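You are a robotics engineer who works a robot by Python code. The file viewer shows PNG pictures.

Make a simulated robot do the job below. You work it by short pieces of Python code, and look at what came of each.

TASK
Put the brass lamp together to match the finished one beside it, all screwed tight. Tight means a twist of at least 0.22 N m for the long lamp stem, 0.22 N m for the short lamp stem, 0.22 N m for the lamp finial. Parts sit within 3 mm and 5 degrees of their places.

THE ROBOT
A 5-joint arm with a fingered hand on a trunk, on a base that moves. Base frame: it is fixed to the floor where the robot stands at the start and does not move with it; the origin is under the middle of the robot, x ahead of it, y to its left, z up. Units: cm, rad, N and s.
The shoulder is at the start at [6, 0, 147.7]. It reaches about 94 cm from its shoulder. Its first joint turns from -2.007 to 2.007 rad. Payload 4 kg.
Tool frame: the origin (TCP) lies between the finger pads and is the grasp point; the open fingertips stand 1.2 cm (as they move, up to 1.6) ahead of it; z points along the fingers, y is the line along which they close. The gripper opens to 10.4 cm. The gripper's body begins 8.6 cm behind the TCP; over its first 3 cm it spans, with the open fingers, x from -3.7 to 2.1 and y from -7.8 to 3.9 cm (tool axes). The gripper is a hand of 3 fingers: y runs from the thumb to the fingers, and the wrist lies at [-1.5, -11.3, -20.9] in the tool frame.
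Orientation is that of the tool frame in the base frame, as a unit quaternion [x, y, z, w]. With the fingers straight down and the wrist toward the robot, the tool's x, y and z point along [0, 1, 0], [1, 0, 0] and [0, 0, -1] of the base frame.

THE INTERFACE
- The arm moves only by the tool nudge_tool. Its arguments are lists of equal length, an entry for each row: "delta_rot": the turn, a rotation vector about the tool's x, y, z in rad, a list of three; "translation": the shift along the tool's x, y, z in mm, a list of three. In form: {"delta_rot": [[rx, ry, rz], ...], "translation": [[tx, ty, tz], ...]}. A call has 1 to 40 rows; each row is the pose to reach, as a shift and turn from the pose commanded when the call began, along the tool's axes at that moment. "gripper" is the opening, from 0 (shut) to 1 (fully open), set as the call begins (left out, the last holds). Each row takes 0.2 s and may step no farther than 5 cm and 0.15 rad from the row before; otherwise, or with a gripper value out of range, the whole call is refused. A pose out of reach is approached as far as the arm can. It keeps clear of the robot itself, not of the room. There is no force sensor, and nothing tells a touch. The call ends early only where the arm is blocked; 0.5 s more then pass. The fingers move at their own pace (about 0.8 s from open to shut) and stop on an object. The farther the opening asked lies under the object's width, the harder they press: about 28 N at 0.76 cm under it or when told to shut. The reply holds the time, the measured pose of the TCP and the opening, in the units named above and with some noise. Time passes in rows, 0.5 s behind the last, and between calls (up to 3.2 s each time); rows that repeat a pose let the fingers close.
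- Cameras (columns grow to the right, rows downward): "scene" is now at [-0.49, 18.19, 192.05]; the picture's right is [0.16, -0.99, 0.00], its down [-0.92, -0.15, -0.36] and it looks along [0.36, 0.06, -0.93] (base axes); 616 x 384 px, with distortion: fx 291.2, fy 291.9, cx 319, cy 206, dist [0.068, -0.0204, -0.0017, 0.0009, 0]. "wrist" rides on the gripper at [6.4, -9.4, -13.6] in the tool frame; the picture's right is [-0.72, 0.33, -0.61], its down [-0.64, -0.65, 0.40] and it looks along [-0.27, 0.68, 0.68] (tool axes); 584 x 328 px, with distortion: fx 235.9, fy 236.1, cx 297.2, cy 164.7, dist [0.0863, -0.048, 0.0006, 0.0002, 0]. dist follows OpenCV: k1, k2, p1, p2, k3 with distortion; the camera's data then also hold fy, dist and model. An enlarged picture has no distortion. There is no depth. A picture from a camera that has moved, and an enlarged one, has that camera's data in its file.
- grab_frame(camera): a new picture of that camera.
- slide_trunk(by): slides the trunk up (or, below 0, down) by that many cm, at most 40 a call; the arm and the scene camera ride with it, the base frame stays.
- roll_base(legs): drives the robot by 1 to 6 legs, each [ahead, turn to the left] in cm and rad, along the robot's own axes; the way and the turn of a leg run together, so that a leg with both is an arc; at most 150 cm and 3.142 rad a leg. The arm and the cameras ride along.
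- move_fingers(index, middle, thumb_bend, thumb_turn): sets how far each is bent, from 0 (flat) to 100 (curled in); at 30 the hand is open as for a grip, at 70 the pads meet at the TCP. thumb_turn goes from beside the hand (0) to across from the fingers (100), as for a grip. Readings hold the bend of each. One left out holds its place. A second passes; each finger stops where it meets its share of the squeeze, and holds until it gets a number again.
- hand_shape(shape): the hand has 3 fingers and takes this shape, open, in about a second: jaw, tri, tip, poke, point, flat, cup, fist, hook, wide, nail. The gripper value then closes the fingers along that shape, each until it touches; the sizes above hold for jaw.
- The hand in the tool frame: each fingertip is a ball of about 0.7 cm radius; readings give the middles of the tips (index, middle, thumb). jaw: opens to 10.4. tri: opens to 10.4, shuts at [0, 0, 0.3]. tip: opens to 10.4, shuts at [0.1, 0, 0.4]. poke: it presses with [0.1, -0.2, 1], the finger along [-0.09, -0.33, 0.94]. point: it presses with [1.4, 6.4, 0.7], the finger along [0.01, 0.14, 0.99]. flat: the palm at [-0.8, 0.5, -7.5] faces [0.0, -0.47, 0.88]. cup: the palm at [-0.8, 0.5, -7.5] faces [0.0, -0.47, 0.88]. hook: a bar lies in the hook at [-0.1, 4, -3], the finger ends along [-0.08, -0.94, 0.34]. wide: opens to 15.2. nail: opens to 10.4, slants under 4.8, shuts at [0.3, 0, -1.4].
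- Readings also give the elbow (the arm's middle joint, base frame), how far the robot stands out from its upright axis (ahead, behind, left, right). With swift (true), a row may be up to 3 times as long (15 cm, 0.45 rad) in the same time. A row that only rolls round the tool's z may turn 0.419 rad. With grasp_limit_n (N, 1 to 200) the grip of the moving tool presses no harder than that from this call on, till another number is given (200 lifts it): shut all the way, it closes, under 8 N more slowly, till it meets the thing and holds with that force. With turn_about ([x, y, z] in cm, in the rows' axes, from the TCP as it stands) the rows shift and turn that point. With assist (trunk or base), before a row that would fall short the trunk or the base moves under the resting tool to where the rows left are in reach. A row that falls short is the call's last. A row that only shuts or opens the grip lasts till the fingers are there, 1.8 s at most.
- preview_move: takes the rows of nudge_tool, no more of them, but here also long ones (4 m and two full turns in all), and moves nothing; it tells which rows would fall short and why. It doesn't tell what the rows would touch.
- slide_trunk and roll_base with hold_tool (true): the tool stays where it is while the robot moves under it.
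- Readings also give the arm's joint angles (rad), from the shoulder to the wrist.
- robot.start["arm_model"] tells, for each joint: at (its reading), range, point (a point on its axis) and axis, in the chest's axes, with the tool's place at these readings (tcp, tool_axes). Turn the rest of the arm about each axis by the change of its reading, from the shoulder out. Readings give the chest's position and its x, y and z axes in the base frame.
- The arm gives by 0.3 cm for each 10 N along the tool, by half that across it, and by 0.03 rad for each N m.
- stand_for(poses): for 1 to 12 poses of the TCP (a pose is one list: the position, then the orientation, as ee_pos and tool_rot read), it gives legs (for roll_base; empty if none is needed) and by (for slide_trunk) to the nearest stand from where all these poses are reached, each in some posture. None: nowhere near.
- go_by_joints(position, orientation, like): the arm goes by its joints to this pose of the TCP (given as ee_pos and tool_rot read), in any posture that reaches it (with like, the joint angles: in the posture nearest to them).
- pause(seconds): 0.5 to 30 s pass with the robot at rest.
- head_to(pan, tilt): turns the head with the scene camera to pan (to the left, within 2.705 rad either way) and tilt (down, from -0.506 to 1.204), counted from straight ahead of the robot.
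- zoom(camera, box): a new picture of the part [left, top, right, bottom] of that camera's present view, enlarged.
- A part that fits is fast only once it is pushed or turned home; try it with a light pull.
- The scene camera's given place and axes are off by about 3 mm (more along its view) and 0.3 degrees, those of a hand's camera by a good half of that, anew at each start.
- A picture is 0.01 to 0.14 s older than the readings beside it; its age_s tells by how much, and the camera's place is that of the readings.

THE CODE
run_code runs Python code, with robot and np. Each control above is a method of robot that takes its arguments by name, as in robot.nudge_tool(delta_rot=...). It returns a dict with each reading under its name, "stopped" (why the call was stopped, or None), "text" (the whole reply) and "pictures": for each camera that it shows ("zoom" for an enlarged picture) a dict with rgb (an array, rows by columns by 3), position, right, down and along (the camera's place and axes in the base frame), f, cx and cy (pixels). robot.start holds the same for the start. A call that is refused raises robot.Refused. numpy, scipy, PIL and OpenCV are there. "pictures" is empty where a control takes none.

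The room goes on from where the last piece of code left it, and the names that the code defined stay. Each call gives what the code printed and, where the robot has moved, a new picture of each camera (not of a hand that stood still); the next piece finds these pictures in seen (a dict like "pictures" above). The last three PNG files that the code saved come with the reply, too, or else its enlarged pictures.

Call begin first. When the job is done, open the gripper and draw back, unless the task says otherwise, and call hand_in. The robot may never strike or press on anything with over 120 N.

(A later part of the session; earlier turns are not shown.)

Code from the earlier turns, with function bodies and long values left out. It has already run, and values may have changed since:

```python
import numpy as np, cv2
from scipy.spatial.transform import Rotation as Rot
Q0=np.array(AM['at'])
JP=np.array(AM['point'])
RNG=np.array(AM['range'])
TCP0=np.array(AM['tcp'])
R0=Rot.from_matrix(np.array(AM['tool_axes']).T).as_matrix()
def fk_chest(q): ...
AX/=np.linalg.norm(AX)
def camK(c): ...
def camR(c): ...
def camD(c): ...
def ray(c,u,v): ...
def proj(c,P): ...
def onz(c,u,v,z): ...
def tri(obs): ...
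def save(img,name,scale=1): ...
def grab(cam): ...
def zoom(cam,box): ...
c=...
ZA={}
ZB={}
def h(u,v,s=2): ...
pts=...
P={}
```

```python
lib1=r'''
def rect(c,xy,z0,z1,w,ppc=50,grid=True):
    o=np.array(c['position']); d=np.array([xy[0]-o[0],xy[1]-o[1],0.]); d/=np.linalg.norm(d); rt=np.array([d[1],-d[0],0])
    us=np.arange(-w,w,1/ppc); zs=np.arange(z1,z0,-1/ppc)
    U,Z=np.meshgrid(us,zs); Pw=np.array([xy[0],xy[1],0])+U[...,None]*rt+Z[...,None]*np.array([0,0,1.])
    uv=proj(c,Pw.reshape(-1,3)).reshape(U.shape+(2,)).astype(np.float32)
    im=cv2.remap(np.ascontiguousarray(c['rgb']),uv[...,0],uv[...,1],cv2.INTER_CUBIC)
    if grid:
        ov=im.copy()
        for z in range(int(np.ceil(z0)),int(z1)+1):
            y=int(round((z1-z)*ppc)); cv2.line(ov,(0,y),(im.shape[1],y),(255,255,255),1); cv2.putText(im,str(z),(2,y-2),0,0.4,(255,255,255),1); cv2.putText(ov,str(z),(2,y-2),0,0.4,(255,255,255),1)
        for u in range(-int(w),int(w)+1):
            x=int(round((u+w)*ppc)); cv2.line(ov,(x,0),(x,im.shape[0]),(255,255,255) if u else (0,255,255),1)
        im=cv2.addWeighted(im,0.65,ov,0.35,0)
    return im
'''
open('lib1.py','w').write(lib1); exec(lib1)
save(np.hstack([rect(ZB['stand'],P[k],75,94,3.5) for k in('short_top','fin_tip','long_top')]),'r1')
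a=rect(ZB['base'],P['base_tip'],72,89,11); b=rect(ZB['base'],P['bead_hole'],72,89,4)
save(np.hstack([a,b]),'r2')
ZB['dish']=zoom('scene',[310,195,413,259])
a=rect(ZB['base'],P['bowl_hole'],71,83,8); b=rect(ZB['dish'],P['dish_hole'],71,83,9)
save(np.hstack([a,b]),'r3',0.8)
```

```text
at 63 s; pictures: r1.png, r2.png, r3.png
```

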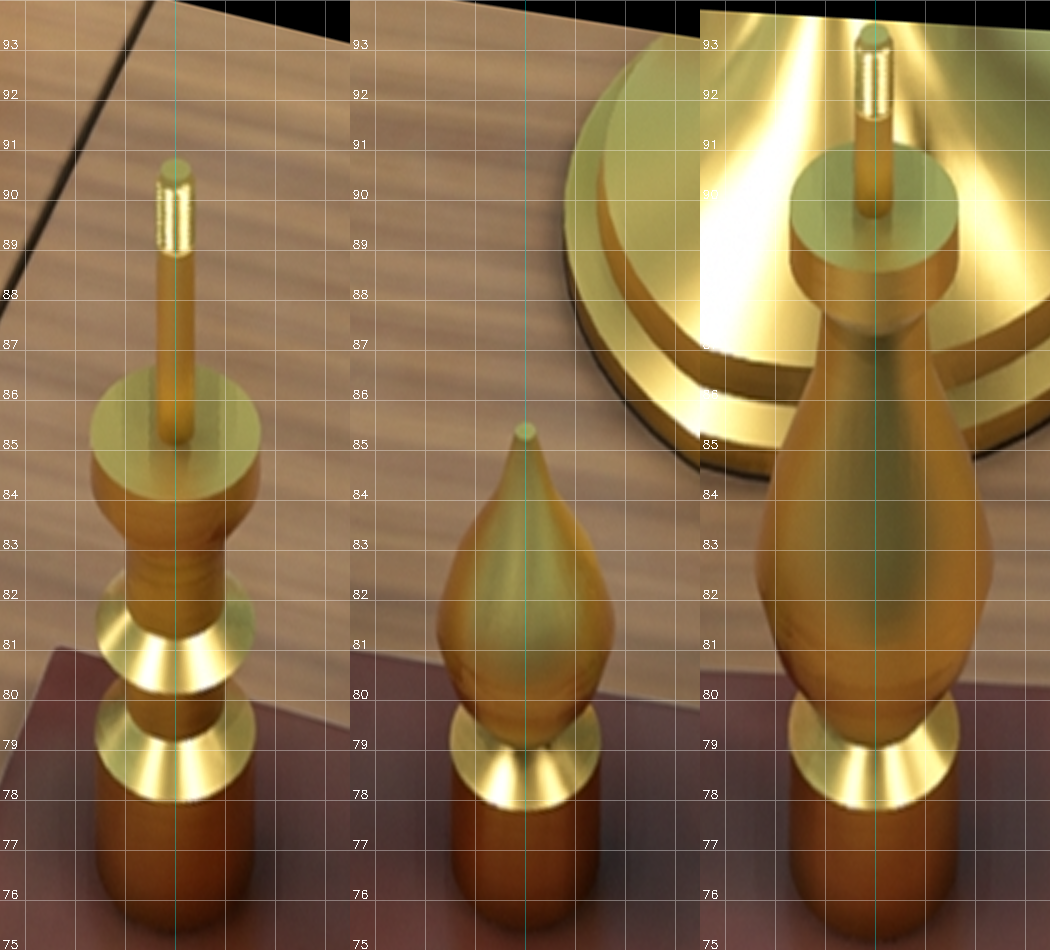

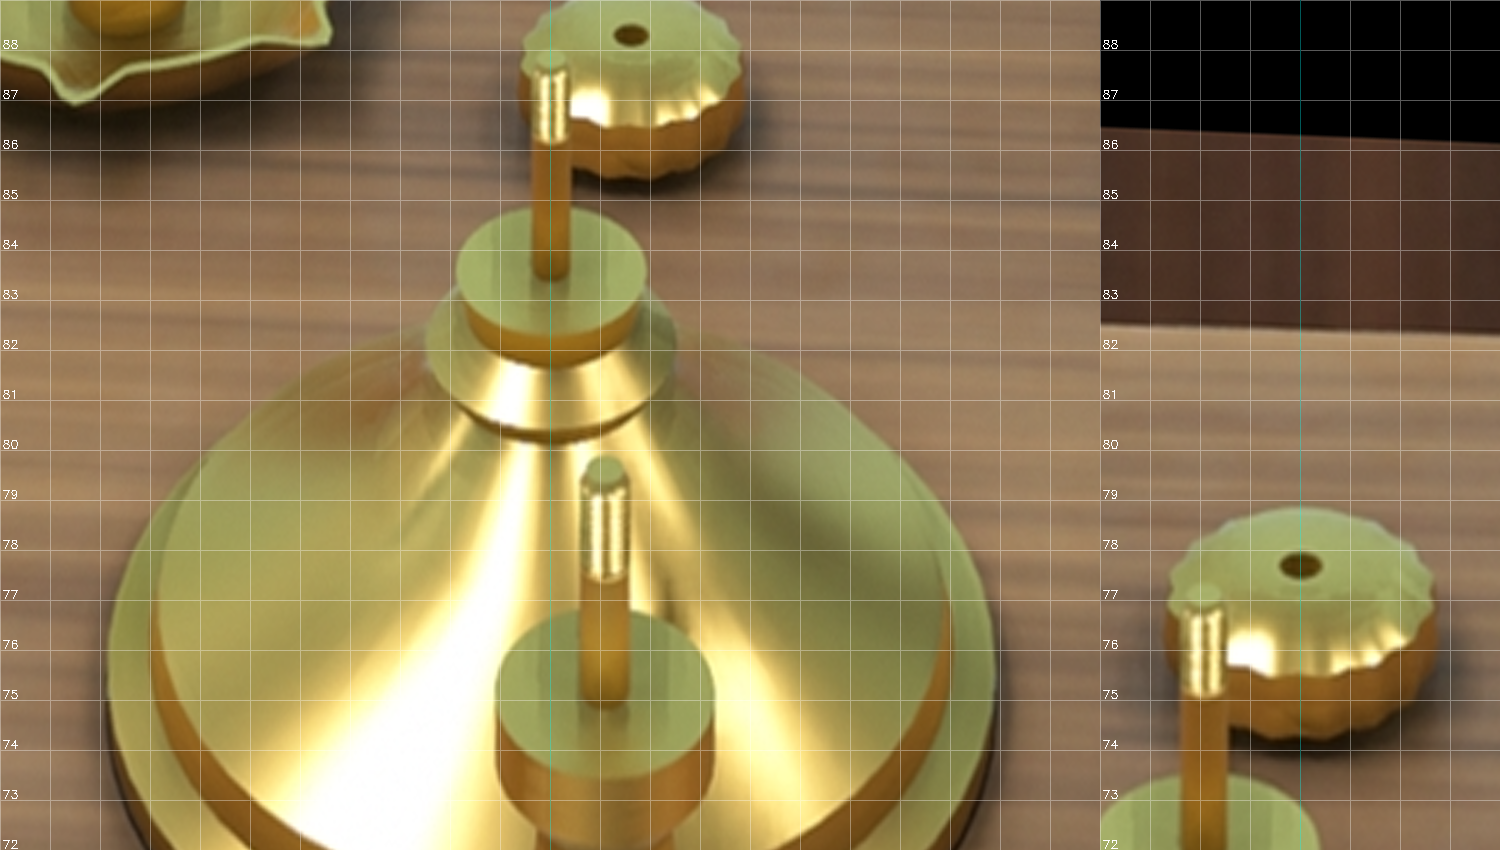

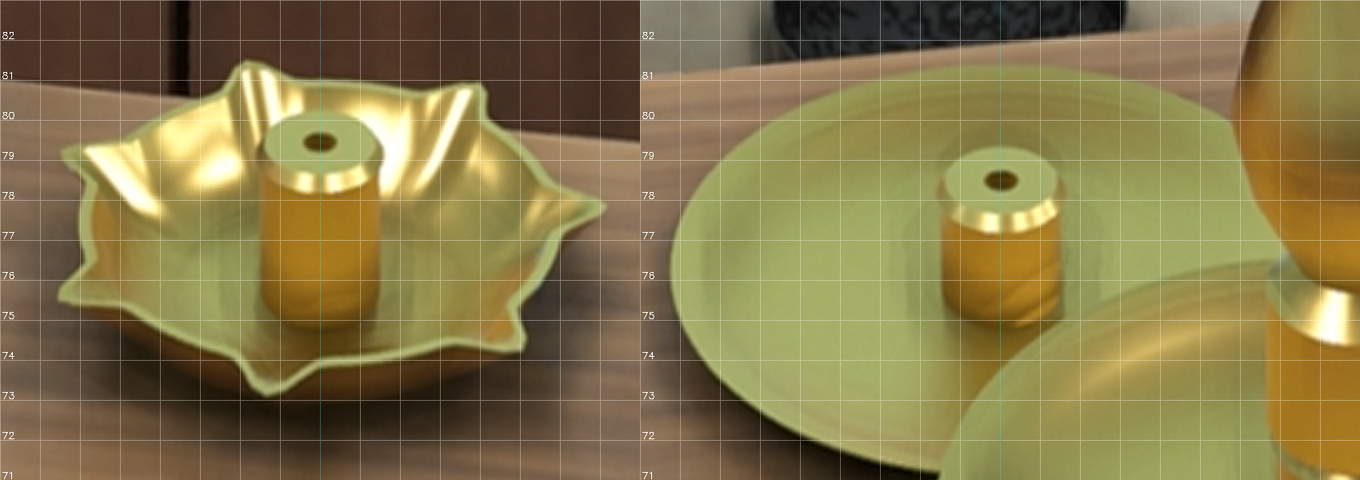

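```python
lib2=r'''
from scipy.optimize import brentq
from scipy.spatial.transform import Slerp
RD=np.array([[0,1,0],[1,0,0],[0,0,-1.]]).T
WR=R0.T@(JP[5]-TCP0)
def Rz(a): return Rot.from_rotvec([0,0,a]).as_matrix()
def Ry(a): return Rot.from_rotvec([0,a,0]).as_matrix()
def Rx(a): return Rot.from_rotvec([a,0,0]).as_matrix()
ST={}
def upd(r):
    if 'ee_pos' in r:
        ST['r']=r; ST['p']=np.array(r['ee_pos']); ST['R']=Rot.from_quat(r['tool_rot']).as_matrix()
        ST['sh']=np.array(r['chest position'])+np.array(r['chest axes']).T@JP[1]
        if r.get('stopped'): print('STOPPED',r['stopped'])
    return r
def Rfeas(p,pitch=0.,roll=0.,sh=None):
    """pitch>0 swings the fingers outward, roll about the forearm axis; yaw follows from the arm's plane"""
    sh=ST['sh'] if sh is None else sh
    Rl=Ry(-pitch)@RD@Rot.from_rotvec(AX*roll).as_matrix()
    lat=(Rl@WR)[1]; d=np.array(p[:2])-sh[:2]
    yaw=np.arctan2(d[1],d[0])+np.arcsin(lat/np.linalg.norm(d))
    return Rz(yaw)@Rl
def brief(r=None):
    r=r or ST['r']; print('t',r['t'],'p',r['ee_pos'],'q',r['joint angles'],'open',r['opening'],'tips',r['fingertips'],'chest',r['chest position'])
'''
open('lib2.py','w').write(lib2); exec(lib2)
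print(WR)
r=upd(robot.slide_trunk(by=40)); brief()
p=np.array([10,12,112.]); R=Rfeas(p); print(R)
r=upd(robot.go_by_joints(position=p.tolist(),orientation=Rot.from_matrix(R).as_quat().tolist(),like=[-0.3,0.8,0,1.8,0,0,0])); print(r['text'])
r=upd(robot.head_to(pan=-0.1,tilt=0.85))
```

```text
[ -1.513 -11.338 -20.921]
t 69.9 p [-23.13, 28.46, 84.81] q [1.723, 2.491, 0.0, 2.482, 0.0, -1.477, 0.068] open 9.79 tips [[0.55, 5.56, 0.42], [-1.05, 5.88, 0.43], [-0.02, -5.91, 0.22]] chest [-35.14, -0.37, 129.33]
[[-0.265  0.964  0.   ]
 [ 0.964  0.265  0.   ]
 [ 0.     0.    -1.   ]]
Traceback (most recent call last):
  File "code11", line 31, in <module>
    r=upd(robot.go_by_joints(position=p.tolist(),orientation=Rot.from_matrix(R).as_quat().tolist(),like=[-0.3,0.8,0,1.8,0,0,0])); print(r['text'])
          ~~~~~~~~~~~~~~~~~~^^^^^^^^^^^^^^^^^^^^^^^^^^^^^^^^^^^^^^^^^^^^^^^^^^^^^^^^^^^^^^^^^^^^^^^^^^^^^^^^^^^^^^^^^^^^^^^^^^^
Refused: it found no way there; nothing moved
at 70 s; pictures: scene, wrist
```

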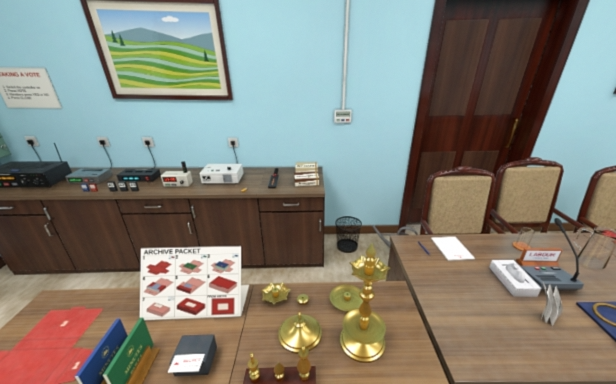

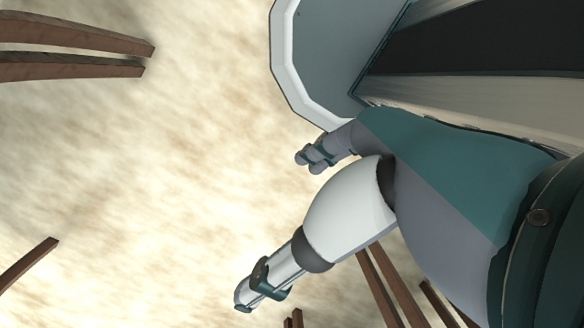

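```python
lib3=r'''
def fk(q,r=None):
    r=r or ST['r']; C=np.array(r['chest axes']).T; p,R=fk_chest(np.array(q,float))
    return np.array(r['chest position'])+C@p, C@R
def rows(poses,base=None):
    p0,Rb=base if base is not None else (ST['p'],ST['R'])
    return dict(delta_rot=[Rot.from_matrix(Rb.T@R).as_rotvec().tolist() for p,R in poses],translation=[(10*Rb.T@(p-p0)).tolist() for p,R in poses])
'''
open('lib3.py','w').write(lib3); exec(lib3)
q=np.array(ST['r']['joint angles']); print(fk(q)[0],ST['p'])
way=[q,np.array([1.723,2.0,0,2.45,0,-1.2,0.0]),np.array([1.723,1.4,0,2.35,0,-0.9,0.0]),np.array([1.723,0.9,0,2.2,0,-0.4,0.0])]
path=[]
for a,b in zip(way[:-1],way[1:]):
    for t in np.linspace(0,1,11)[1:]: path.append(fk(a+(b-a)*t))
print(np.array([p for p,R in path])[::3])
print(robot.preview_move(**rows(path))['text'])
```

```text
[-23.207  28.119  84.704] [-23.13  28.46  84.81]
[[-23.473  26.459  83.484]
 [-24.321  21.149  80.258]
 [-25.231  15.415  77.74 ]
 [-26.189   9.358  75.992]
 [-27.472   0.587  74.308]
 [-28.802  -8.506  74.206]
 [-30.136 -17.625  75.753]
 [-31.228 -25.09   78.177]
 [-32.173 -31.554  81.47 ]
 [-33.046 -37.522  85.906]]
every row is in reach
fingertips at the last pose, as now bent (base frame): [[-33.8, -46.6, 88.0], [-35.5, -46.6, 87.9], [-32.8, -35.4, 90.5]]
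at 72 s; pictures: scene, wrist
```

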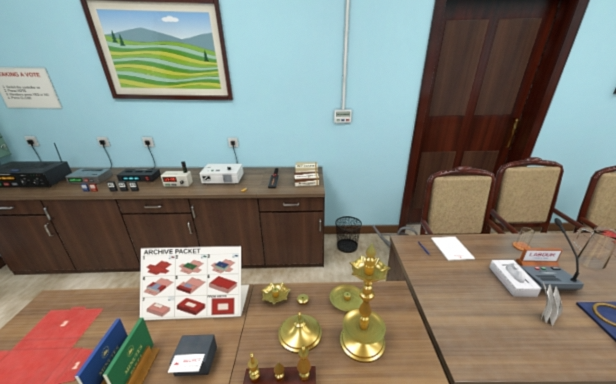

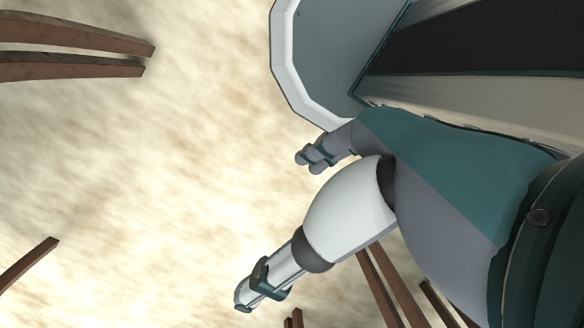

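```python
r=upd(robot.nudge_tool(**rows(path))); brief()
r=upd(robot.slide_trunk(by=12)); brief()
a=np.array(ST['r']['joint angles']); b=np.array([-0.35,0.9,0,2.2,0,-0.6,0.0])
path=[fk(a+(b-a)*t) for t in np.linspace(0,1,26)[1:]]
print(path[-1][0]); print(robot.preview_move(**rows(path))['text'])
r=upd(robot.nudge_tool(**rows(path))); brief()
r=upd(robot.head_to(pan=-0.1,tilt=0.95))
```

```text
t 80.4 p [-33.69, -41.15, 89.53] q [1.724, 0.901, 0.0, 2.189, 0.0, -0.387, 0.0] open 9.79 tips [[0.55, 5.56, 0.42], [-1.05, 5.88, 0.43], [-0.02, -5.91, 0.22]] chest [-35.15, -0.37, 129.33]
t 82.5 p [-33.74, -41.24, 101.48] q [1.724, 0.904, 0.0, 2.187, 0.0, -0.389, 0.0] open 9.79 tips [[0.55, 5.56, 0.42], [-1.05, 5.88, 0.43], [-0.02, -5.91, 0.22]] chest [-35.22, -0.12, 141.44]
[ 12.77   17.194 103.387]
every row is in reach
fingertips at the last pose, as now bent (base frame): [[17.7, 19.9, 102.7], [18.6, 18.4, 102.7], [7.2, 15.3, 103.0]]
t 88.6 p [12.95, 17.27, 103.12] q [-0.353, 0.911, 0.0, 2.192, 0.0, -0.606, -0.002] open 9.79 tips [[0.55, 5.56, 0.42], [-1.05, 5.88, 0.43], [-0.02, -5.91, 0.22]] chest [-35.21, -0.13, 141.44]
at 90 s; pictures: scene, wrist
```

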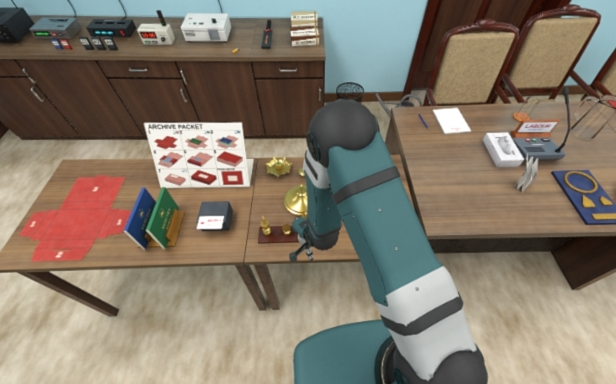

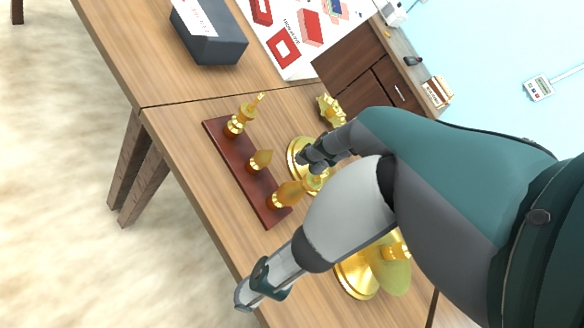

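```python
lib4=r'''
def pr_of(R,p=None):
    p=ST['p'] if p is None else p
    W=p+R@WR; d=W[:2]-ST['sh'][:2]; yaw=np.arctan2(d[1],d[0])
    Rl=Rz(-yaw)@R; a=Rl@AX
    pitch=np.arctan2(a[0],-a[2])-np.arctan2(AX[1],AX[2])
    roll=Rot.from_matrix((Ry(-pitch)@RD).T@Rl).as_rotvec()@AX
    return pitch,roll
def sync():
    ST['cmd']=(ST['p'].copy(),ST['R'].copy())
def run(poses,**kw):
    r=None
    for i in range(0,len(poses),40):
        ch=poses[i:i+40]
        r=upd(robot.nudge_tool(**rows(ch,ST['cmd']),**kw)); ST['cmd']=(ch[-1][0].copy(),ch[-1][1].copy())
        if r.get('stopped') or 'short' in r['text']:
            print(r['text']); sync(); raise RuntimeError('stopped')
    return r
def plan(p,pitch=None,roll=None,step=2.5,astep=0.1):
    p0,Rc=ST['cmd']; a0,b0=pr_of(Rc,p0)
    p=np.array(p,float); a1=a0 if pitch is None else pitch; b1=b0 if roll is None else roll
    ang=Rot.from_matrix(Rc.T@Rfeas(p,a1,b1)).magnitude()
    n=int(max(1,np.ceil(max(np.linalg.norm(p-p0)/step,ang/astep,(abs(a1-a0)+abs(b1-b0))/astep))))
    out=[]
    for t in np.linspace(0,1,n+1)[1:]:
        pp=p0+(p-p0)*t; out.append((pp,Rfeas(pp,a0+(a1-a0)*t,b0+(b1-b0)*t)))
    return out
def move(p,pitch=None,roll=None,step=2.5,astep=0.1,free=True,**kw):
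    if free: sync()
    ps=plan(p,pitch,roll,step,astep)
    return run(ps+[ps[-1]],**kw)
def hold(n=2,**kw):
    return run([ST['cmd']]*n,**kw)
def trunk(by,**kw):
    r=upd(robot.slide_trunk(by=by,**kw)); sync(); return r
def look(P):
    c=np.array(ST['r']['chest position'])+[-5,17.3,46]; d=np.array(P)-c
    return upd(robot.head_to(pan=float(np.arctan2(d[1],d[0])-ST['r']['robot x, y, heading'][2]),tilt=float(min(1.2,np.arctan2(-d[2],np.hypot(d[0],d[1]))))))
def zat(cam,P,k=6,c=None):
    c=c or grab(cam); u,v=proj(c,P); H,W=c['rgb'].shape[:2]; w=W/k/2; hh=H/k/2
    u=min(max(u,w),W-w); v=min(max(v,hh),H-hh)
    return zoom(cam,[u-w,v-hh,u+w,v+hh])
'''
open('lib4.py','w').write(lib4); exec(lib4)
sync(); print(pr_of(ST['R']))
for s in('tip','tri','jaw'):
    upd(robot.hand_shape(shape=s))
    for g in (0.55,0.33,0.2):
        r=hold(3,gripper=g); print(s,g,r['opening'],r['bend'],r['fingertips'])
hold(3,gripper=0.33)
move([12,32,128],pitch=0.9,roll=-1.5); brief()
look(ST['p']); z=zat('scene',ST['p']+ST['R']@[0,-2,-5],5); save(z,'hand',2)
```

```text
(np.float64(-0.004428957520612897), np.float64(-0.0024711065104929633))
tip 0.55 5.68 [47.0, 93.0, 48.0, 100.0] [[-0.01, 3.57, 0.46], [-0.87, -0.41, -4.66], [-0.02, -3.58, 0.32]]
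tip 0.33 3.2 [57.0, 93.0, 57.0, 100.0] [[-0.05, 2.41, 0.44], [-0.86, -0.35, -4.68], [-0.06, -2.42, 0.29]]
tip 0.2 2.03 [63.0, 93.0, 62.0, 100.0] [[-0.01, 1.55, 0.37], [-0.86, -0.35, -4.68], [0.04, -1.77, 0.25]]
tri 0.55 5.76 [48.0, 48.0, 48.0, 100.0] [[0.83, 3.64, 0.38], [-0.84, 3.66, 0.41], [0.0, -3.55, 0.28]]
tri 0.33 3.31 [57.0, 57.0, 57.0, 100.0] [[0.87, 2.42, 0.4], [-0.96, 2.37, 0.39], [0.04, -2.47, 0.29]]
tri 0.2 1.85 [62.0, 62.0, 63.0, 100.0] [[0.93, 1.64, 0.45], [-0.87, 1.69, 0.42], [0.09, -1.76, 0.34]]
jaw 0.55 5.65 [48.0, 48.0, 49.0, 100.0] [[0.61, 3.5, 0.34], [-1.1, 3.63, 0.41], [0.01, -3.62, 0.35]]
jaw 0.33 3.17 [57.0, 57.0, 58.0, 100.0] [[0.61, 2.37, 0.46], [-1.14, 2.38, 0.4], [0.04, -2.51, 0.32]]
jaw 0.2 2.01 [62.0, 62.0, 62.0, 100.0] [[0.53, 1.85, 0.44], [-1.17, 1.8, 0.36], [0.0, -1.92, 0.32]]
t 114.4 p [11.87, 32.2, 127.96] q [-0.723, 0.668, 0.0, 2.445, 0.0, -1.518, -1.501] open 3.25 tips [[0.56, 2.37, 0.41], [-1.07, 2.36, 0.4], [-0.09, -2.5, 0.27]] chest [-35.23, -0.08, 141.44]
at 116 s; pictures: scene, wrist, hand.png
```

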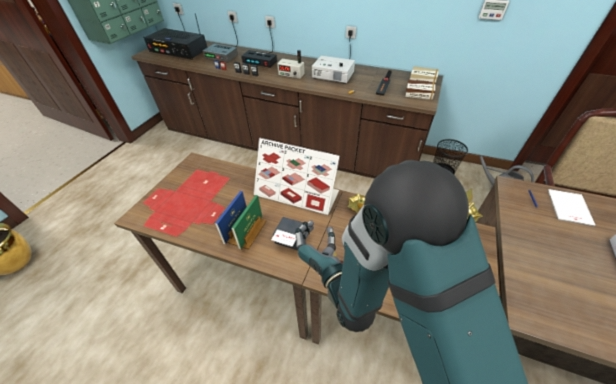

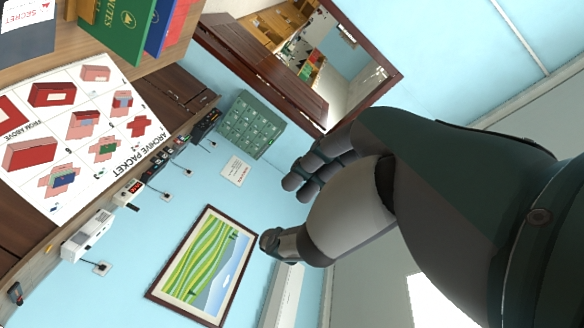

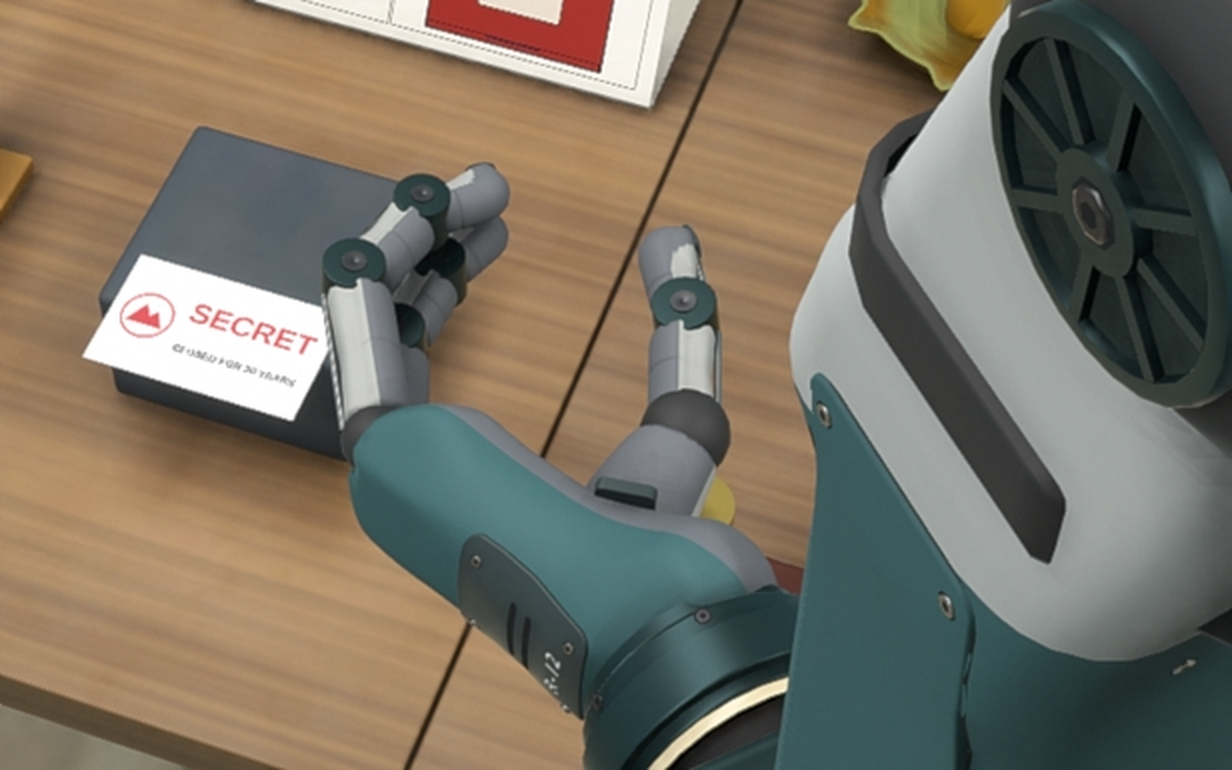

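```python
def rect_tool(c,p,R,ppc=50):
    ys=np.arange(-10,8,1/ppc); zs=np.arange(-14,3,1/ppc); Y,Z=np.meshgrid(ys,zs)
    Pw=p+Y[...,None]*R[:,1]+Z[...,None]*R[:,2]
    uv=proj(c,Pw.reshape(-1,3)).reshape(Y.shape+(2,)).astype(np.float32)
    im=cv2.remap(np.ascontiguousarray(c['rgb']),uv[...,0],uv[...,1],cv2.INTER_CUBIC); ov=im.copy()
    for z in range(-14,3):
        y=int((z+14)*ppc); cv2.line(ov,(0,y),(im.shape[1],y),(255,255,255) if z else (0,255,255),1); cv2.putText(im,str(z),(2,y-2),0,0.45,(255,255,0),1)
    for u in range(-10,8):
        x=int((u+10)*ppc); cv2.line(ov,(x,0),(x,im.shape[0]),(255,255,255) if u else (0,255,255),1); cv2.putText(im,str(u),(x+2,12),0,0.45,(255,255,0),1)
    return cv2.addWeighted(im,0.7,ov,0.3,0)
d=ST['p']-z['position']; print(ST['R'].T@d/np.linalg.norm(d))
upd(robot.hand_shape(shape='tri')); hold(3,gripper=0.31)
move([12,32,128],pitch=0.9,roll=-1.95); brief()
z=zat('scene',ST['p']+ST['R']@[0,-2,-5],5); d=ST['p']-z['position']; print(ST['R'].T@d/np.linalg.norm(d))
save(rect_tool(z,ST['p'],ST['R']),'hand')
```

```text
[0.749 0.083 0.657]
t 120.1 p [11.71, 31.84, 128.11] q [-0.731, 0.726, 0.0, 2.438, 0.0, -1.562, -1.957] open 3.3 tips [[0.88, 2.26, 0.37], [-0.86, 2.37, 0.41], [-0.02, -2.35, 0.29]] chest [-35.24, -0.11, 141.44]
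[0.819 0.37  0.438]
at 120 s; pictures: scene, wrist, hand.png
```

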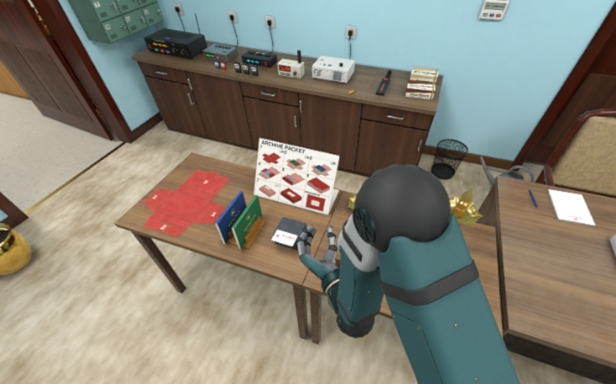

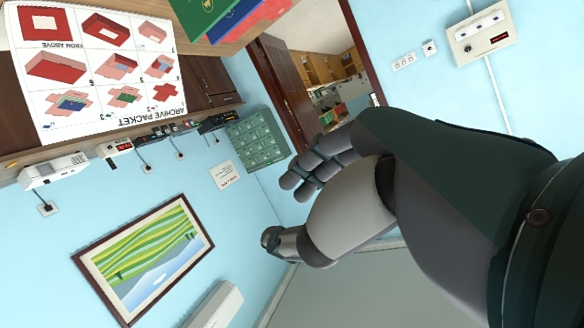

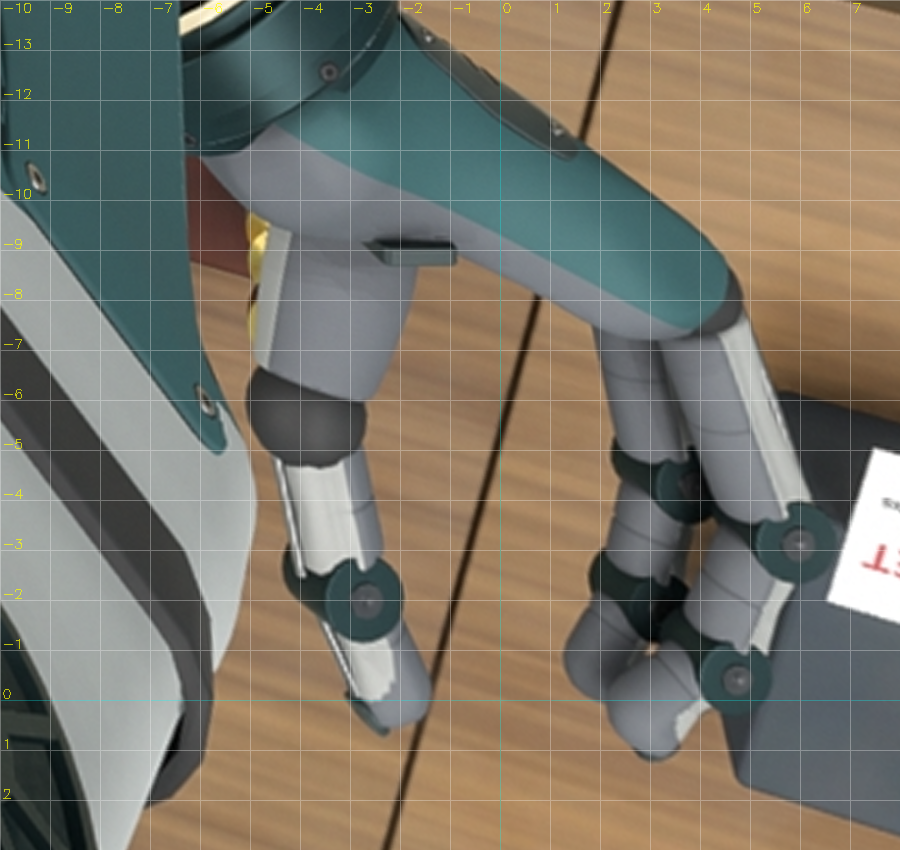

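```python
move([12,2,130],pitch=0,roll=0); brief()
upd(robot.head_to(pan=0.3,tilt=1.0)); c=grab('scene'); SC=c
z=zat('scene',[25,42,25],3,c); save(z,'legs',2); ZL=z
W=ST['p']+ST['R']@WR; z2=zat('scene',W,2.5,c); save(z2,'wristj',2); ZJ=z2
print(W,ST['r']['elbow'],proj(z2,W)*2,proj(z2,ST['r']['elbow'])*2, np.linalg.norm(W-z2['position']), (W-z2['position'])@z2['along'],z2['f']*2)
```

```text
t: 122.0
ee_pos: [11.84, 26.74, 128.23]
tool_rot: [-0.053, 0.747, -0.047, 0.662]
opening: 3.3
shape: tri
bend: [58.0, 57.0, 57.0, 100.0]
fingertips: [[0.88, 2.26, 0.37], [-0.86, 2.37, 0.41], [-0.02, -2.35, 0.29]]
joint angles: [-0.646, 0.522, 0.0, 2.562, 0.0, -1.333, -1.613]
elbow: [-13.36, 12.09, 169.17]
out of reach, approached as far as the arm can: row 6 (row 6: joint 3 at its end (1 is at the shoulder); short by 0.9 cm and 0.087 rad)
joints allow a turn about the tool's z of: [0.349, 0.0]
trunk travel left (down, up): [-93.0, 6.0]
robot x, y, heading: [-35.09, 0.29, 0.004]
stands out: [48.7, 28.6, 32.8, 32.6]
chest position: [-35.21, -0.09, 141.44]
chest axes: [[1.0, 0.0071, -0.0001], [-0.0071, 1.0, -0.0002], [0.0001, 0.0002, 1.0]]
head pan, tilt: [0.276, 0.833]
Traceback (most recent call last):
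  File "code16", line 2, in <module>
    move([12,2,130],pitch=0,roll=0); brief()
    ~~~~^^^^^^^^^^^^^^^^^^^^^^^^^^^
RuntimeError: stopped
at 122 s; pictures: scene, wrist
```

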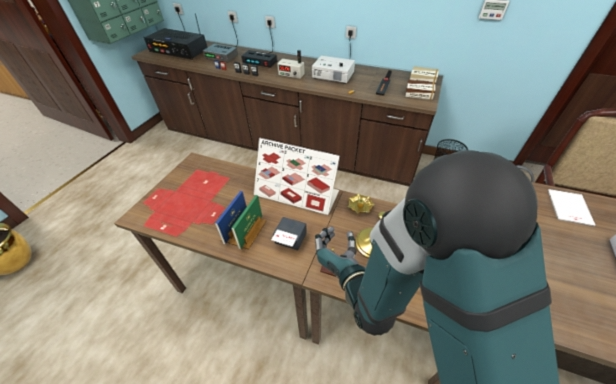

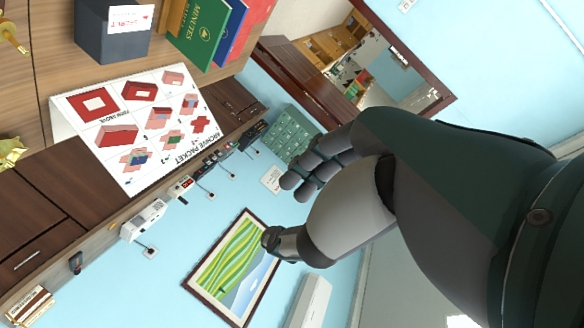

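```python
lib5=r'''
def _pl(P):
    d=P-JP[1]; u=np.array([np.cos(-Q0[0]),np.sin(-Q0[0]),0]); return np.array([d@u,d[2]])
_E=_pl(JP[3]); _W=_pl(JP[5]); L1=np.linalg.norm(_E); L2=np.linalg.norm(_W-_E)
_o2=np.arctan2(_E[0],_E[1])-Q0[1]; _o4=(np.arctan2(*(_W-_E))%(2*np.pi))-Q0[1]-Q0[3]
def ik(p,R,sh=None,head=None):
    sh=ST['sh'] if sh is None else np.array(sh,float); head=ST['r']['robot x, y, heading'][2] if head is None else head
    W=p+R@WR; d=W-sh; yaw=np.arctan2(d[1],d[0]); rr=np.hypot(d[0],d[1]); D=np.linalg.norm(d)
    if D>L1+L2: return None
    a=np.arccos(np.clip((L1**2+D**2-L2**2)/(2*L1*D),-1,1)); t1=np.arctan2(rr,d[2])-a
    E=np.array([np.sin(t1),np.cos(t1)])*L1; t2=np.arctan2(rr-E[0],d[2]-E[1])%(2*np.pi)
    Rl=Rz(-yaw)@R; ax=Rl@AX; t3=np.arctan2(ax[0],ax[2])%(2*np.pi)
    pitch=np.arctan2(ax[0],-ax[2])-np.arctan2(AX[1],AX[2]); roll=Rot.from_matrix((Ry(-pitch)@RD).T@Rl).as_rotvec()@AX
    q2=t1-_o2; q4=t2-_o4-q2; q6=t3-q2-q4
    q=np.array([-(yaw-head),q2,0,q4,0,q6,roll]); El=sh+np.array([E[0]*np.cos(yaw),E[0]*np.sin(yaw),E[1]])
    return dict(q=q,E=El,W=W,ok=bool(np.all(q>=RNG[:,0]-1e-9)&np.all(q<=RNG[:,1]+1e-9)),off=ax[1])
def check(poses):
    for i,(p,R) in enumerate(poses):
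        s=ik(p,R)
        if s is None or not s['ok']: raise RuntimeError(f'row {i} unreachable {p} {s}')
_run=run
def run(poses,**kw):
    check(poses); return _run(poses,**kw)
'''
open('lib5.py','w').write(lib5); exec(lib5)
print(L1,L2,_o2,_o4,ik(ST['p'],ST['R']),ST['r']['joint angles'])
move([20,27,128]); move([20,22,128],pitch=0,roll=0); move([18,2,128],pitch=0,roll=0); brief()
upd(robot.head_to(pan=0.3,tilt=1.0)); c=grab('scene'); SC=c
z=zat('scene',[25,42,25],3,c); save(z,'legs',2); ZL=z
W=ST['p']+ST['R']@WR; z2=zat('scene',W,2.5,c); save(z2,'wristj',2); ZJ=z2
print(W,ST['r']['elbow'],proj(z2,W)*2,proj(z2,ST['r']['elbow'])*2, np.linalg.norm(W-z2['position']), (W-z2['position'])@z2['along'],z2['f']*2)
```

```text
34.140572527368576 35.65143653305848 0.10976152871392841 -0.1052371947894426 {'q': array([-0.649,  0.522,  0.   ,  2.56 ,  0.   , -1.331, -1.611]), 'E': array([-13.185,  12.193, 168.994]), 'W': array([ -8.557,  15.731, 133.821]), 'ok': True, 'off': np.float64(-0.0020560997446443033)} [-0.646, 0.522, 0.0, 2.562, 0.0, -1.333, -1.613]
t 131.2 p [17.91, 2.04, 127.92] q [-0.005, 0.199, 0.0, 2.26, 0.0, 0.033, 0.003] open 3.3 tips [[0.88, 2.26, 0.37], [-0.86, 2.37, 0.41], [-0.02, -2.35, 0.29]] chest [-35.22, -0.12, 141.44]
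[  6.561   0.369 148.822] [-18.83, -0.12, 173.98] [662.667 386.998] [1916.438  546.291] 59.282910695491985 50.35064510563255 1481.4
at 132 s; pictures: scene, wrist, legs.png, wristj.png
```

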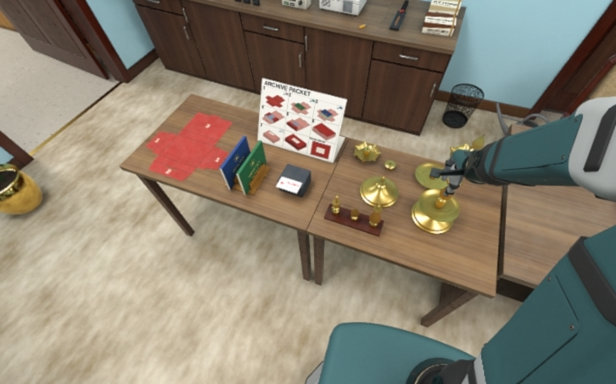

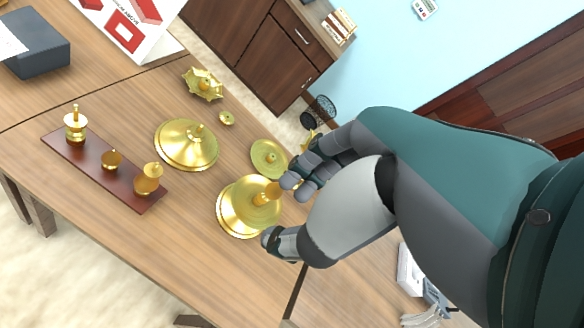

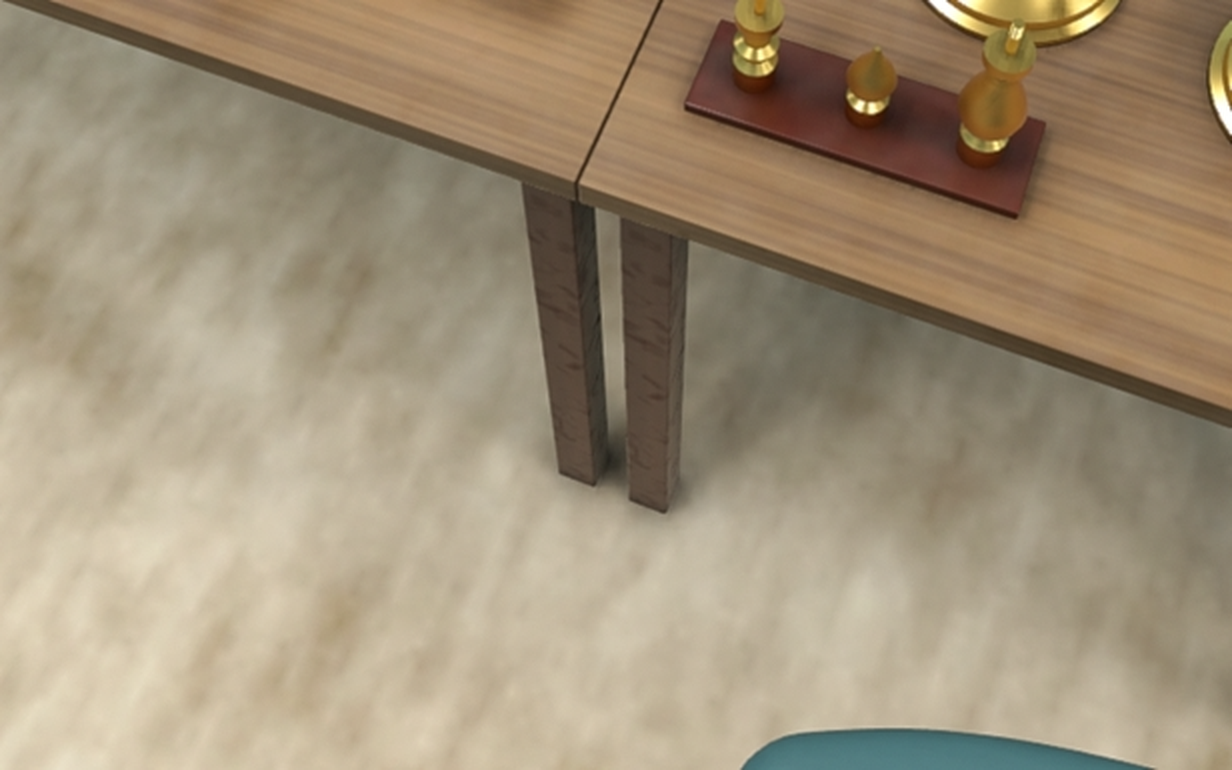

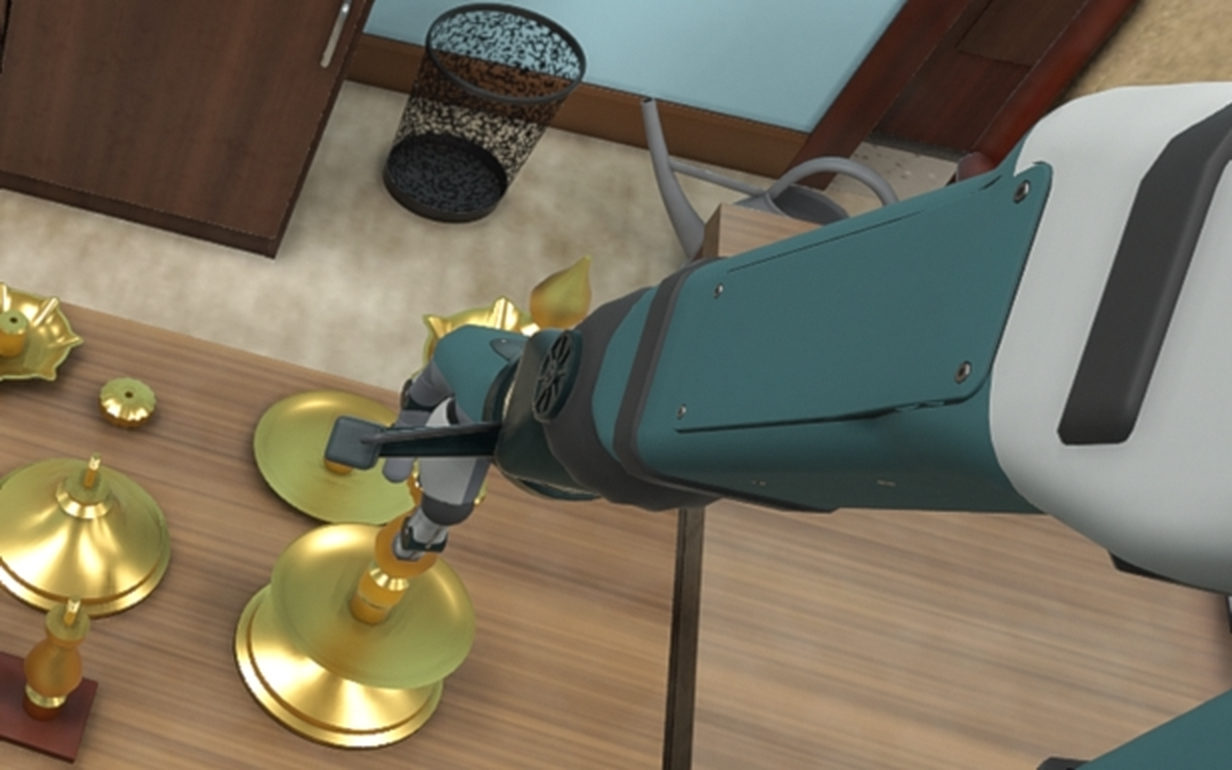

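```python
print([onz(ZL,*h(u,v),0) for u,v in [(559,474),(596,486),(629,501),(666,513)]])
def segd(P,A,B):
    t=np.clip((P-A)@(B-A)/((B-A)@(B-A)),0,1); return np.linalg.norm(P-A-t*(B-A))
LAMP=np.array([43.7,-7.9])
def lampclear(s,p,R):
    segs=[(s['E'],s['W'],6.5,4.5),(s['W'],s['W']+13*R@AX,4.5,4.5)]
    m=99
    for rr,z in [(8.9,75.5),(8.3,84.4),(2.5,92),(2.7,100),(1.7,106),(4,110),(7.2,112.2),(1.8,119),(0.3,122.6)]:
        for a in np.linspace(0,6.28,24):
            Q=np.array([LAMP[0]+rr*np.cos(a),LAMP[1]+rr*np.sin(a),z])
            for A,B,ra,rb in segs:
                t=np.clip((Q-A)@(B-A)/((B-A)@(B-A)),0,1); m=min(m,np.linalg.norm(Q-A-t*(B-A))-(ra+(rb-ra)*t))
    return m
def vis(s,sh,cam,T):
    m=99
    for t in np.linspace(0.05,1,60):
        Q=T+(cam-T)*t
        m=min(m,segd(Q,sh,s['E'])-7,segd(Q,s['E'],s['W'])-5)
    return m
for cx,cy,hd in [(-8,34,-0.6),(-8,38,-0.55),(-9,30,-0.5),(-20,40,-0.6),(-22,42,-0.6)]:
    for zs in (92,100,110):
        sh=np.array([cx+6*np.cos(hd),cy+6*np.sin(hd),zs]); out=[]
        for pz in (77,82):
            p=np.array([66,-5.9,pz]); R=Rfeas(p,0,0,sh); s=ik(p,R,sh,hd); out.append(None if s is None else round(lampclear(s,p,R),1))
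        cam=np.array([cx,cy,zs+47])+Rz(hd)@[1.5,19,0]; o2=[]
        for pz,tz in ((91,87),(101,87),(111,102),(120,115)):
            p=np.array([49.6,16.7,pz]); R=Rfeas(p,0,0,sh); s=ik(p,R,sh,hd); o2.append(None if s is None else round(vis(s,sh,cam,np.array([49.6,16.7,tz])),1))
        print(cx,cy,hd,zs,[None if o is None else float(o) for o in out],[None if o is None else float(o) for o in o2])
```

```text
[array([22.974, 48.341,  0.   ]), array([22.922, 44.075,  0.   ]), array([22.427, 40.152,  0.   ]), array([22.378, 35.953,  0.   ])]
-8 34 -0.6 92 [3.4, 4.2] [6.2, 8.5, 7.8, 6.6]
-8 34 -0.6 100 [3.4, 2.8] [5.6, 8.4, 7.8, 7.1]
-8 34 -0.6 110 [3.5, 1.5] [4.1, 8.1, 7.5, 7.0]
-8 38 -0.55 92 [4.5, 4.6] [6.5, 8.5, 7.6, 6.2]
-8 38 -0.55 100 [4.3, 4.5] [6.0, 8.3, 7.8, 6.9]
-8 38 -0.55 110 [4.3, 3.4] [4.5, 7.6, 7.7, 7.0]
-9 30 -0.5 92 [2.6, 3.5] [6.3, 8.5, 7.8, 6.6]
-9 30 -0.5 100 [2.6, 1.7] [5.7, 8.4, 7.8, 7.1]
-9 30 -0.5 110 [2.7, 0.2] [4.2, 8.0, 7.6, 7.0]
-20 40 -0.6 92 [None, None] [5.8, 6.7, 5.2, None]
-20 40 -0.6 100 [None, None] [5.8, 6.6, 6.3, 4.2]
-20 40 -0.6 110 [None, None] [5.5, 6.5, 6.6, 5.7]
-22 42 -0.6 92 [None, None] [5.5, 6.3, None, None]
-22 42 -0.6 100 [None, None] [5.6, 6.2, 5.7, None]
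-22 42 -0.6 110 [None, None] [5.3, 6.1, 6.3, 5.2]
at 132 s; pictures: none, as the robot has not moved
```

```python
move([12,2,122],pitch=-0.6,roll=0.9); brief()
c=grab('wrist'); print(c['position'],c['along'])
move([8,2,118],pitch=-0.9,roll=1.4); c=grab('wrist'); print(c['position'],c['along'])
im=c['rgb'].copy()
for z,col in ((10,(255,0,0)),(25,(0,0,255))):
    for a in np.linspace(-np.pi,np.pi,73):
        Q=np.array([-35.1+28.6*np.cos(a),0.1+28.6*np.sin(a),z])
        if (Q-c['position'])@c['along']/np.linalg.norm(Q-c['position'])>0.55:
            u,v=proj(c,Q); cv2.circle(im,(int(u),int(v)),1,col,-1)
save(im,'rb',2)
```

```text
t 135.9 p [12.08, 2.09, 122.05] q [0.047, 0.387, 0.0, 2.093, 0.0, 0.614, 0.897] open 3.3 tips [[0.88, 2.26, 0.37], [-0.86, 2.37, 0.41], [-0.02, -2.35, 0.29]] chest [-35.22, -0.11, 141.44]
[ 16.71   5.27 138.78] [-0.092 -0.272 -0.958]
[ 18.33   1.89 132.35] [-0.48  -0.159 -0.863]
at 138 s; pictures: scene, wrist, rb.png
```

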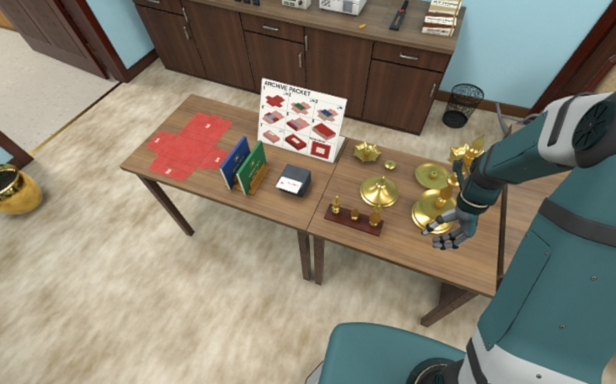

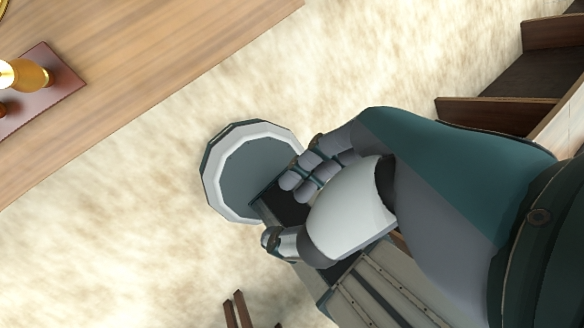

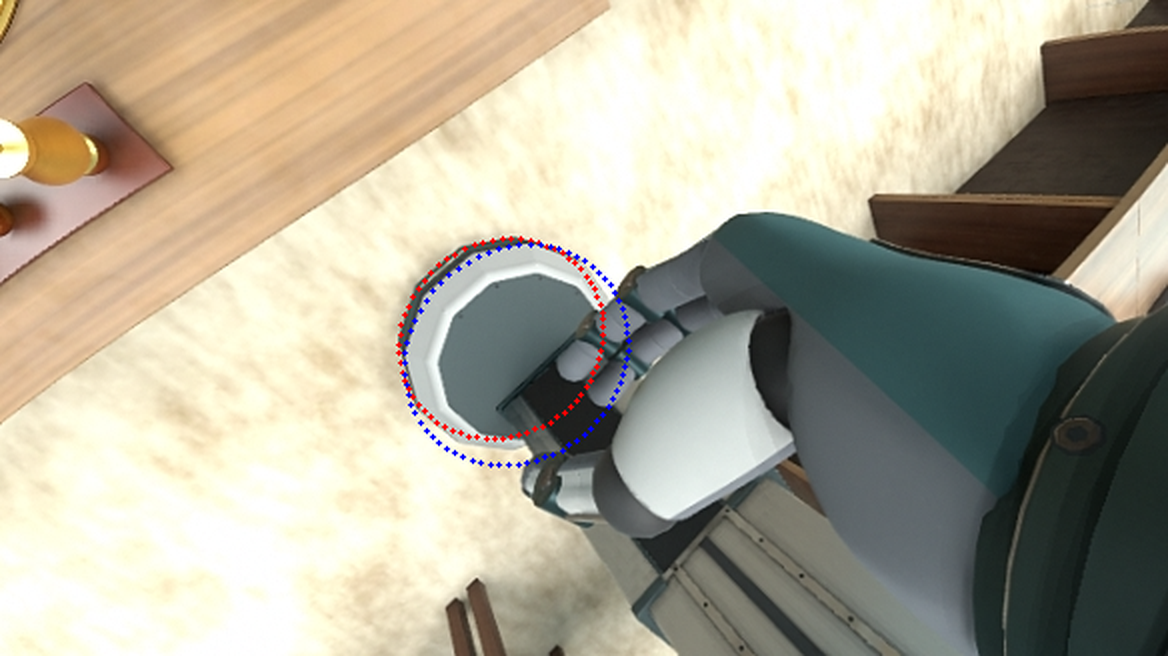

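```python
move([14,14,126],pitch=0,roll=0); brief()
def base(legs,**kw):
    r=upd(robot.roll_base(legs=legs,**kw)); sync(); print(r['robot x, y, heading'],r['chest position'],r['stopped']); return r
base([[0,1.261],[42.5,0],[0,-1.815]])
look([50,16,80])
```

```text
t 143.2 p [13.92, 13.84, 125.92] q [-0.274, 0.209, 0.0, 2.323, 0.0, -0.031, 0.0] open 3.3 tips [[0.88, 2.26, 0.37], [-0.86, 2.37, 0.41], [-0.02, -2.35, 0.29]] chest [-35.21, -0.11, 141.44]
[-22.05, 40.18, -0.533] [-21.86, 40.31, 141.4] None
at 154 s; pictures: scene, wrist
```

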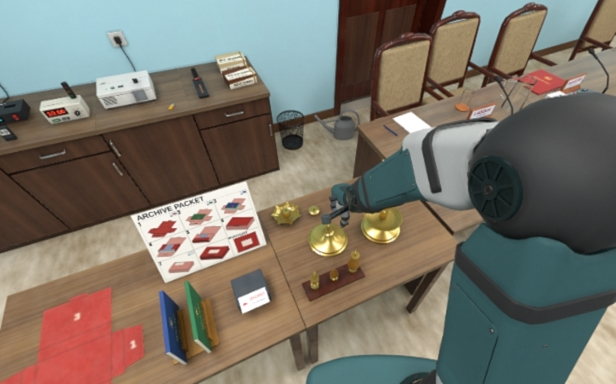

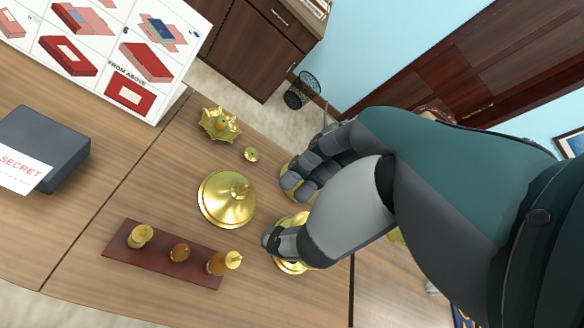

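```python
base([[14.4,0]])
move([48,22,112],pitch=0,roll=0); brief()
trunk(-25,hold_tool=True); brief()
move([48,22,102],pitch=0,roll=0)
trunk(-18,hold_tool=True); brief(); print(ST['r']['text'])
look([50,16,85])
```

```text
[-9.14, 32.78, -0.539] [-9.31, 32.75, 141.36] None
t 158.5 p [48.09, 21.91, 112.34] q [-0.356, 0.709, 0.0, 2.051, 0.0, -0.262, -0.007] open 3.3 tips [[0.88, 2.26, 0.37], [-0.86, 2.37, 0.41], [-0.02, -2.35, 0.29]] chest [-9.59, 32.99, 141.36]
t 162.7 p [48.12, 21.97, 112.48] q [-0.358, 0.178, 0.0, 1.958, 0.0, 0.36, -0.007] open 3.3 tips [[0.88, 2.26, 0.37], [-0.86, 2.37, 0.41], [-0.02, -2.35, 0.29]] chest [-9.53, 32.93, 116.5]
t 167.2 p [48.08, 21.94, 101.73] q [-0.358, 0.098, 0.0, 1.845, 0.0, 0.546, 0.003] open 3.3 tips [[0.88, 2.26, 0.37], [-0.86, 2.37, 0.41], [-0.02, -2.35, 0.29]] chest [-9.57, 32.97, 98.66]
t: 167.2
ee_pos: [48.08, 21.94, 101.73]
tool_rot: [0.769, 0.64, 0.003, 0.002]
opening: 3.3
shape: tri
bend: [58.0, 57.0, 57.0, 100.0]
fingertips: [[0.88, 2.26, 0.37], [-0.86, 2.37, 0.41], [-0.02, -2.35, 0.29]]
joint angles: [-0.358, 0.098, 0.0, 1.845, 0.0, 0.546, 0.003]
elbow: [2.51, 28.5, 132.3]
trunk travel left (down, up): [-49.7, 49.3]
robot x, y, heading: [-9.15, 32.79, -0.539]
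stands out: [61.3, 28.6, 32.6, 32.6]
chest position: [-9.57, 32.97, 98.66]
chest axes: [[0.86, -0.5103, 0.0], [0.5103, 0.86, -0.0001], [0.0, 0.0001, 1.0]]
head pan, tilt: [0.037, 0.887]
at 168 s; pictures: scene, wrist
```

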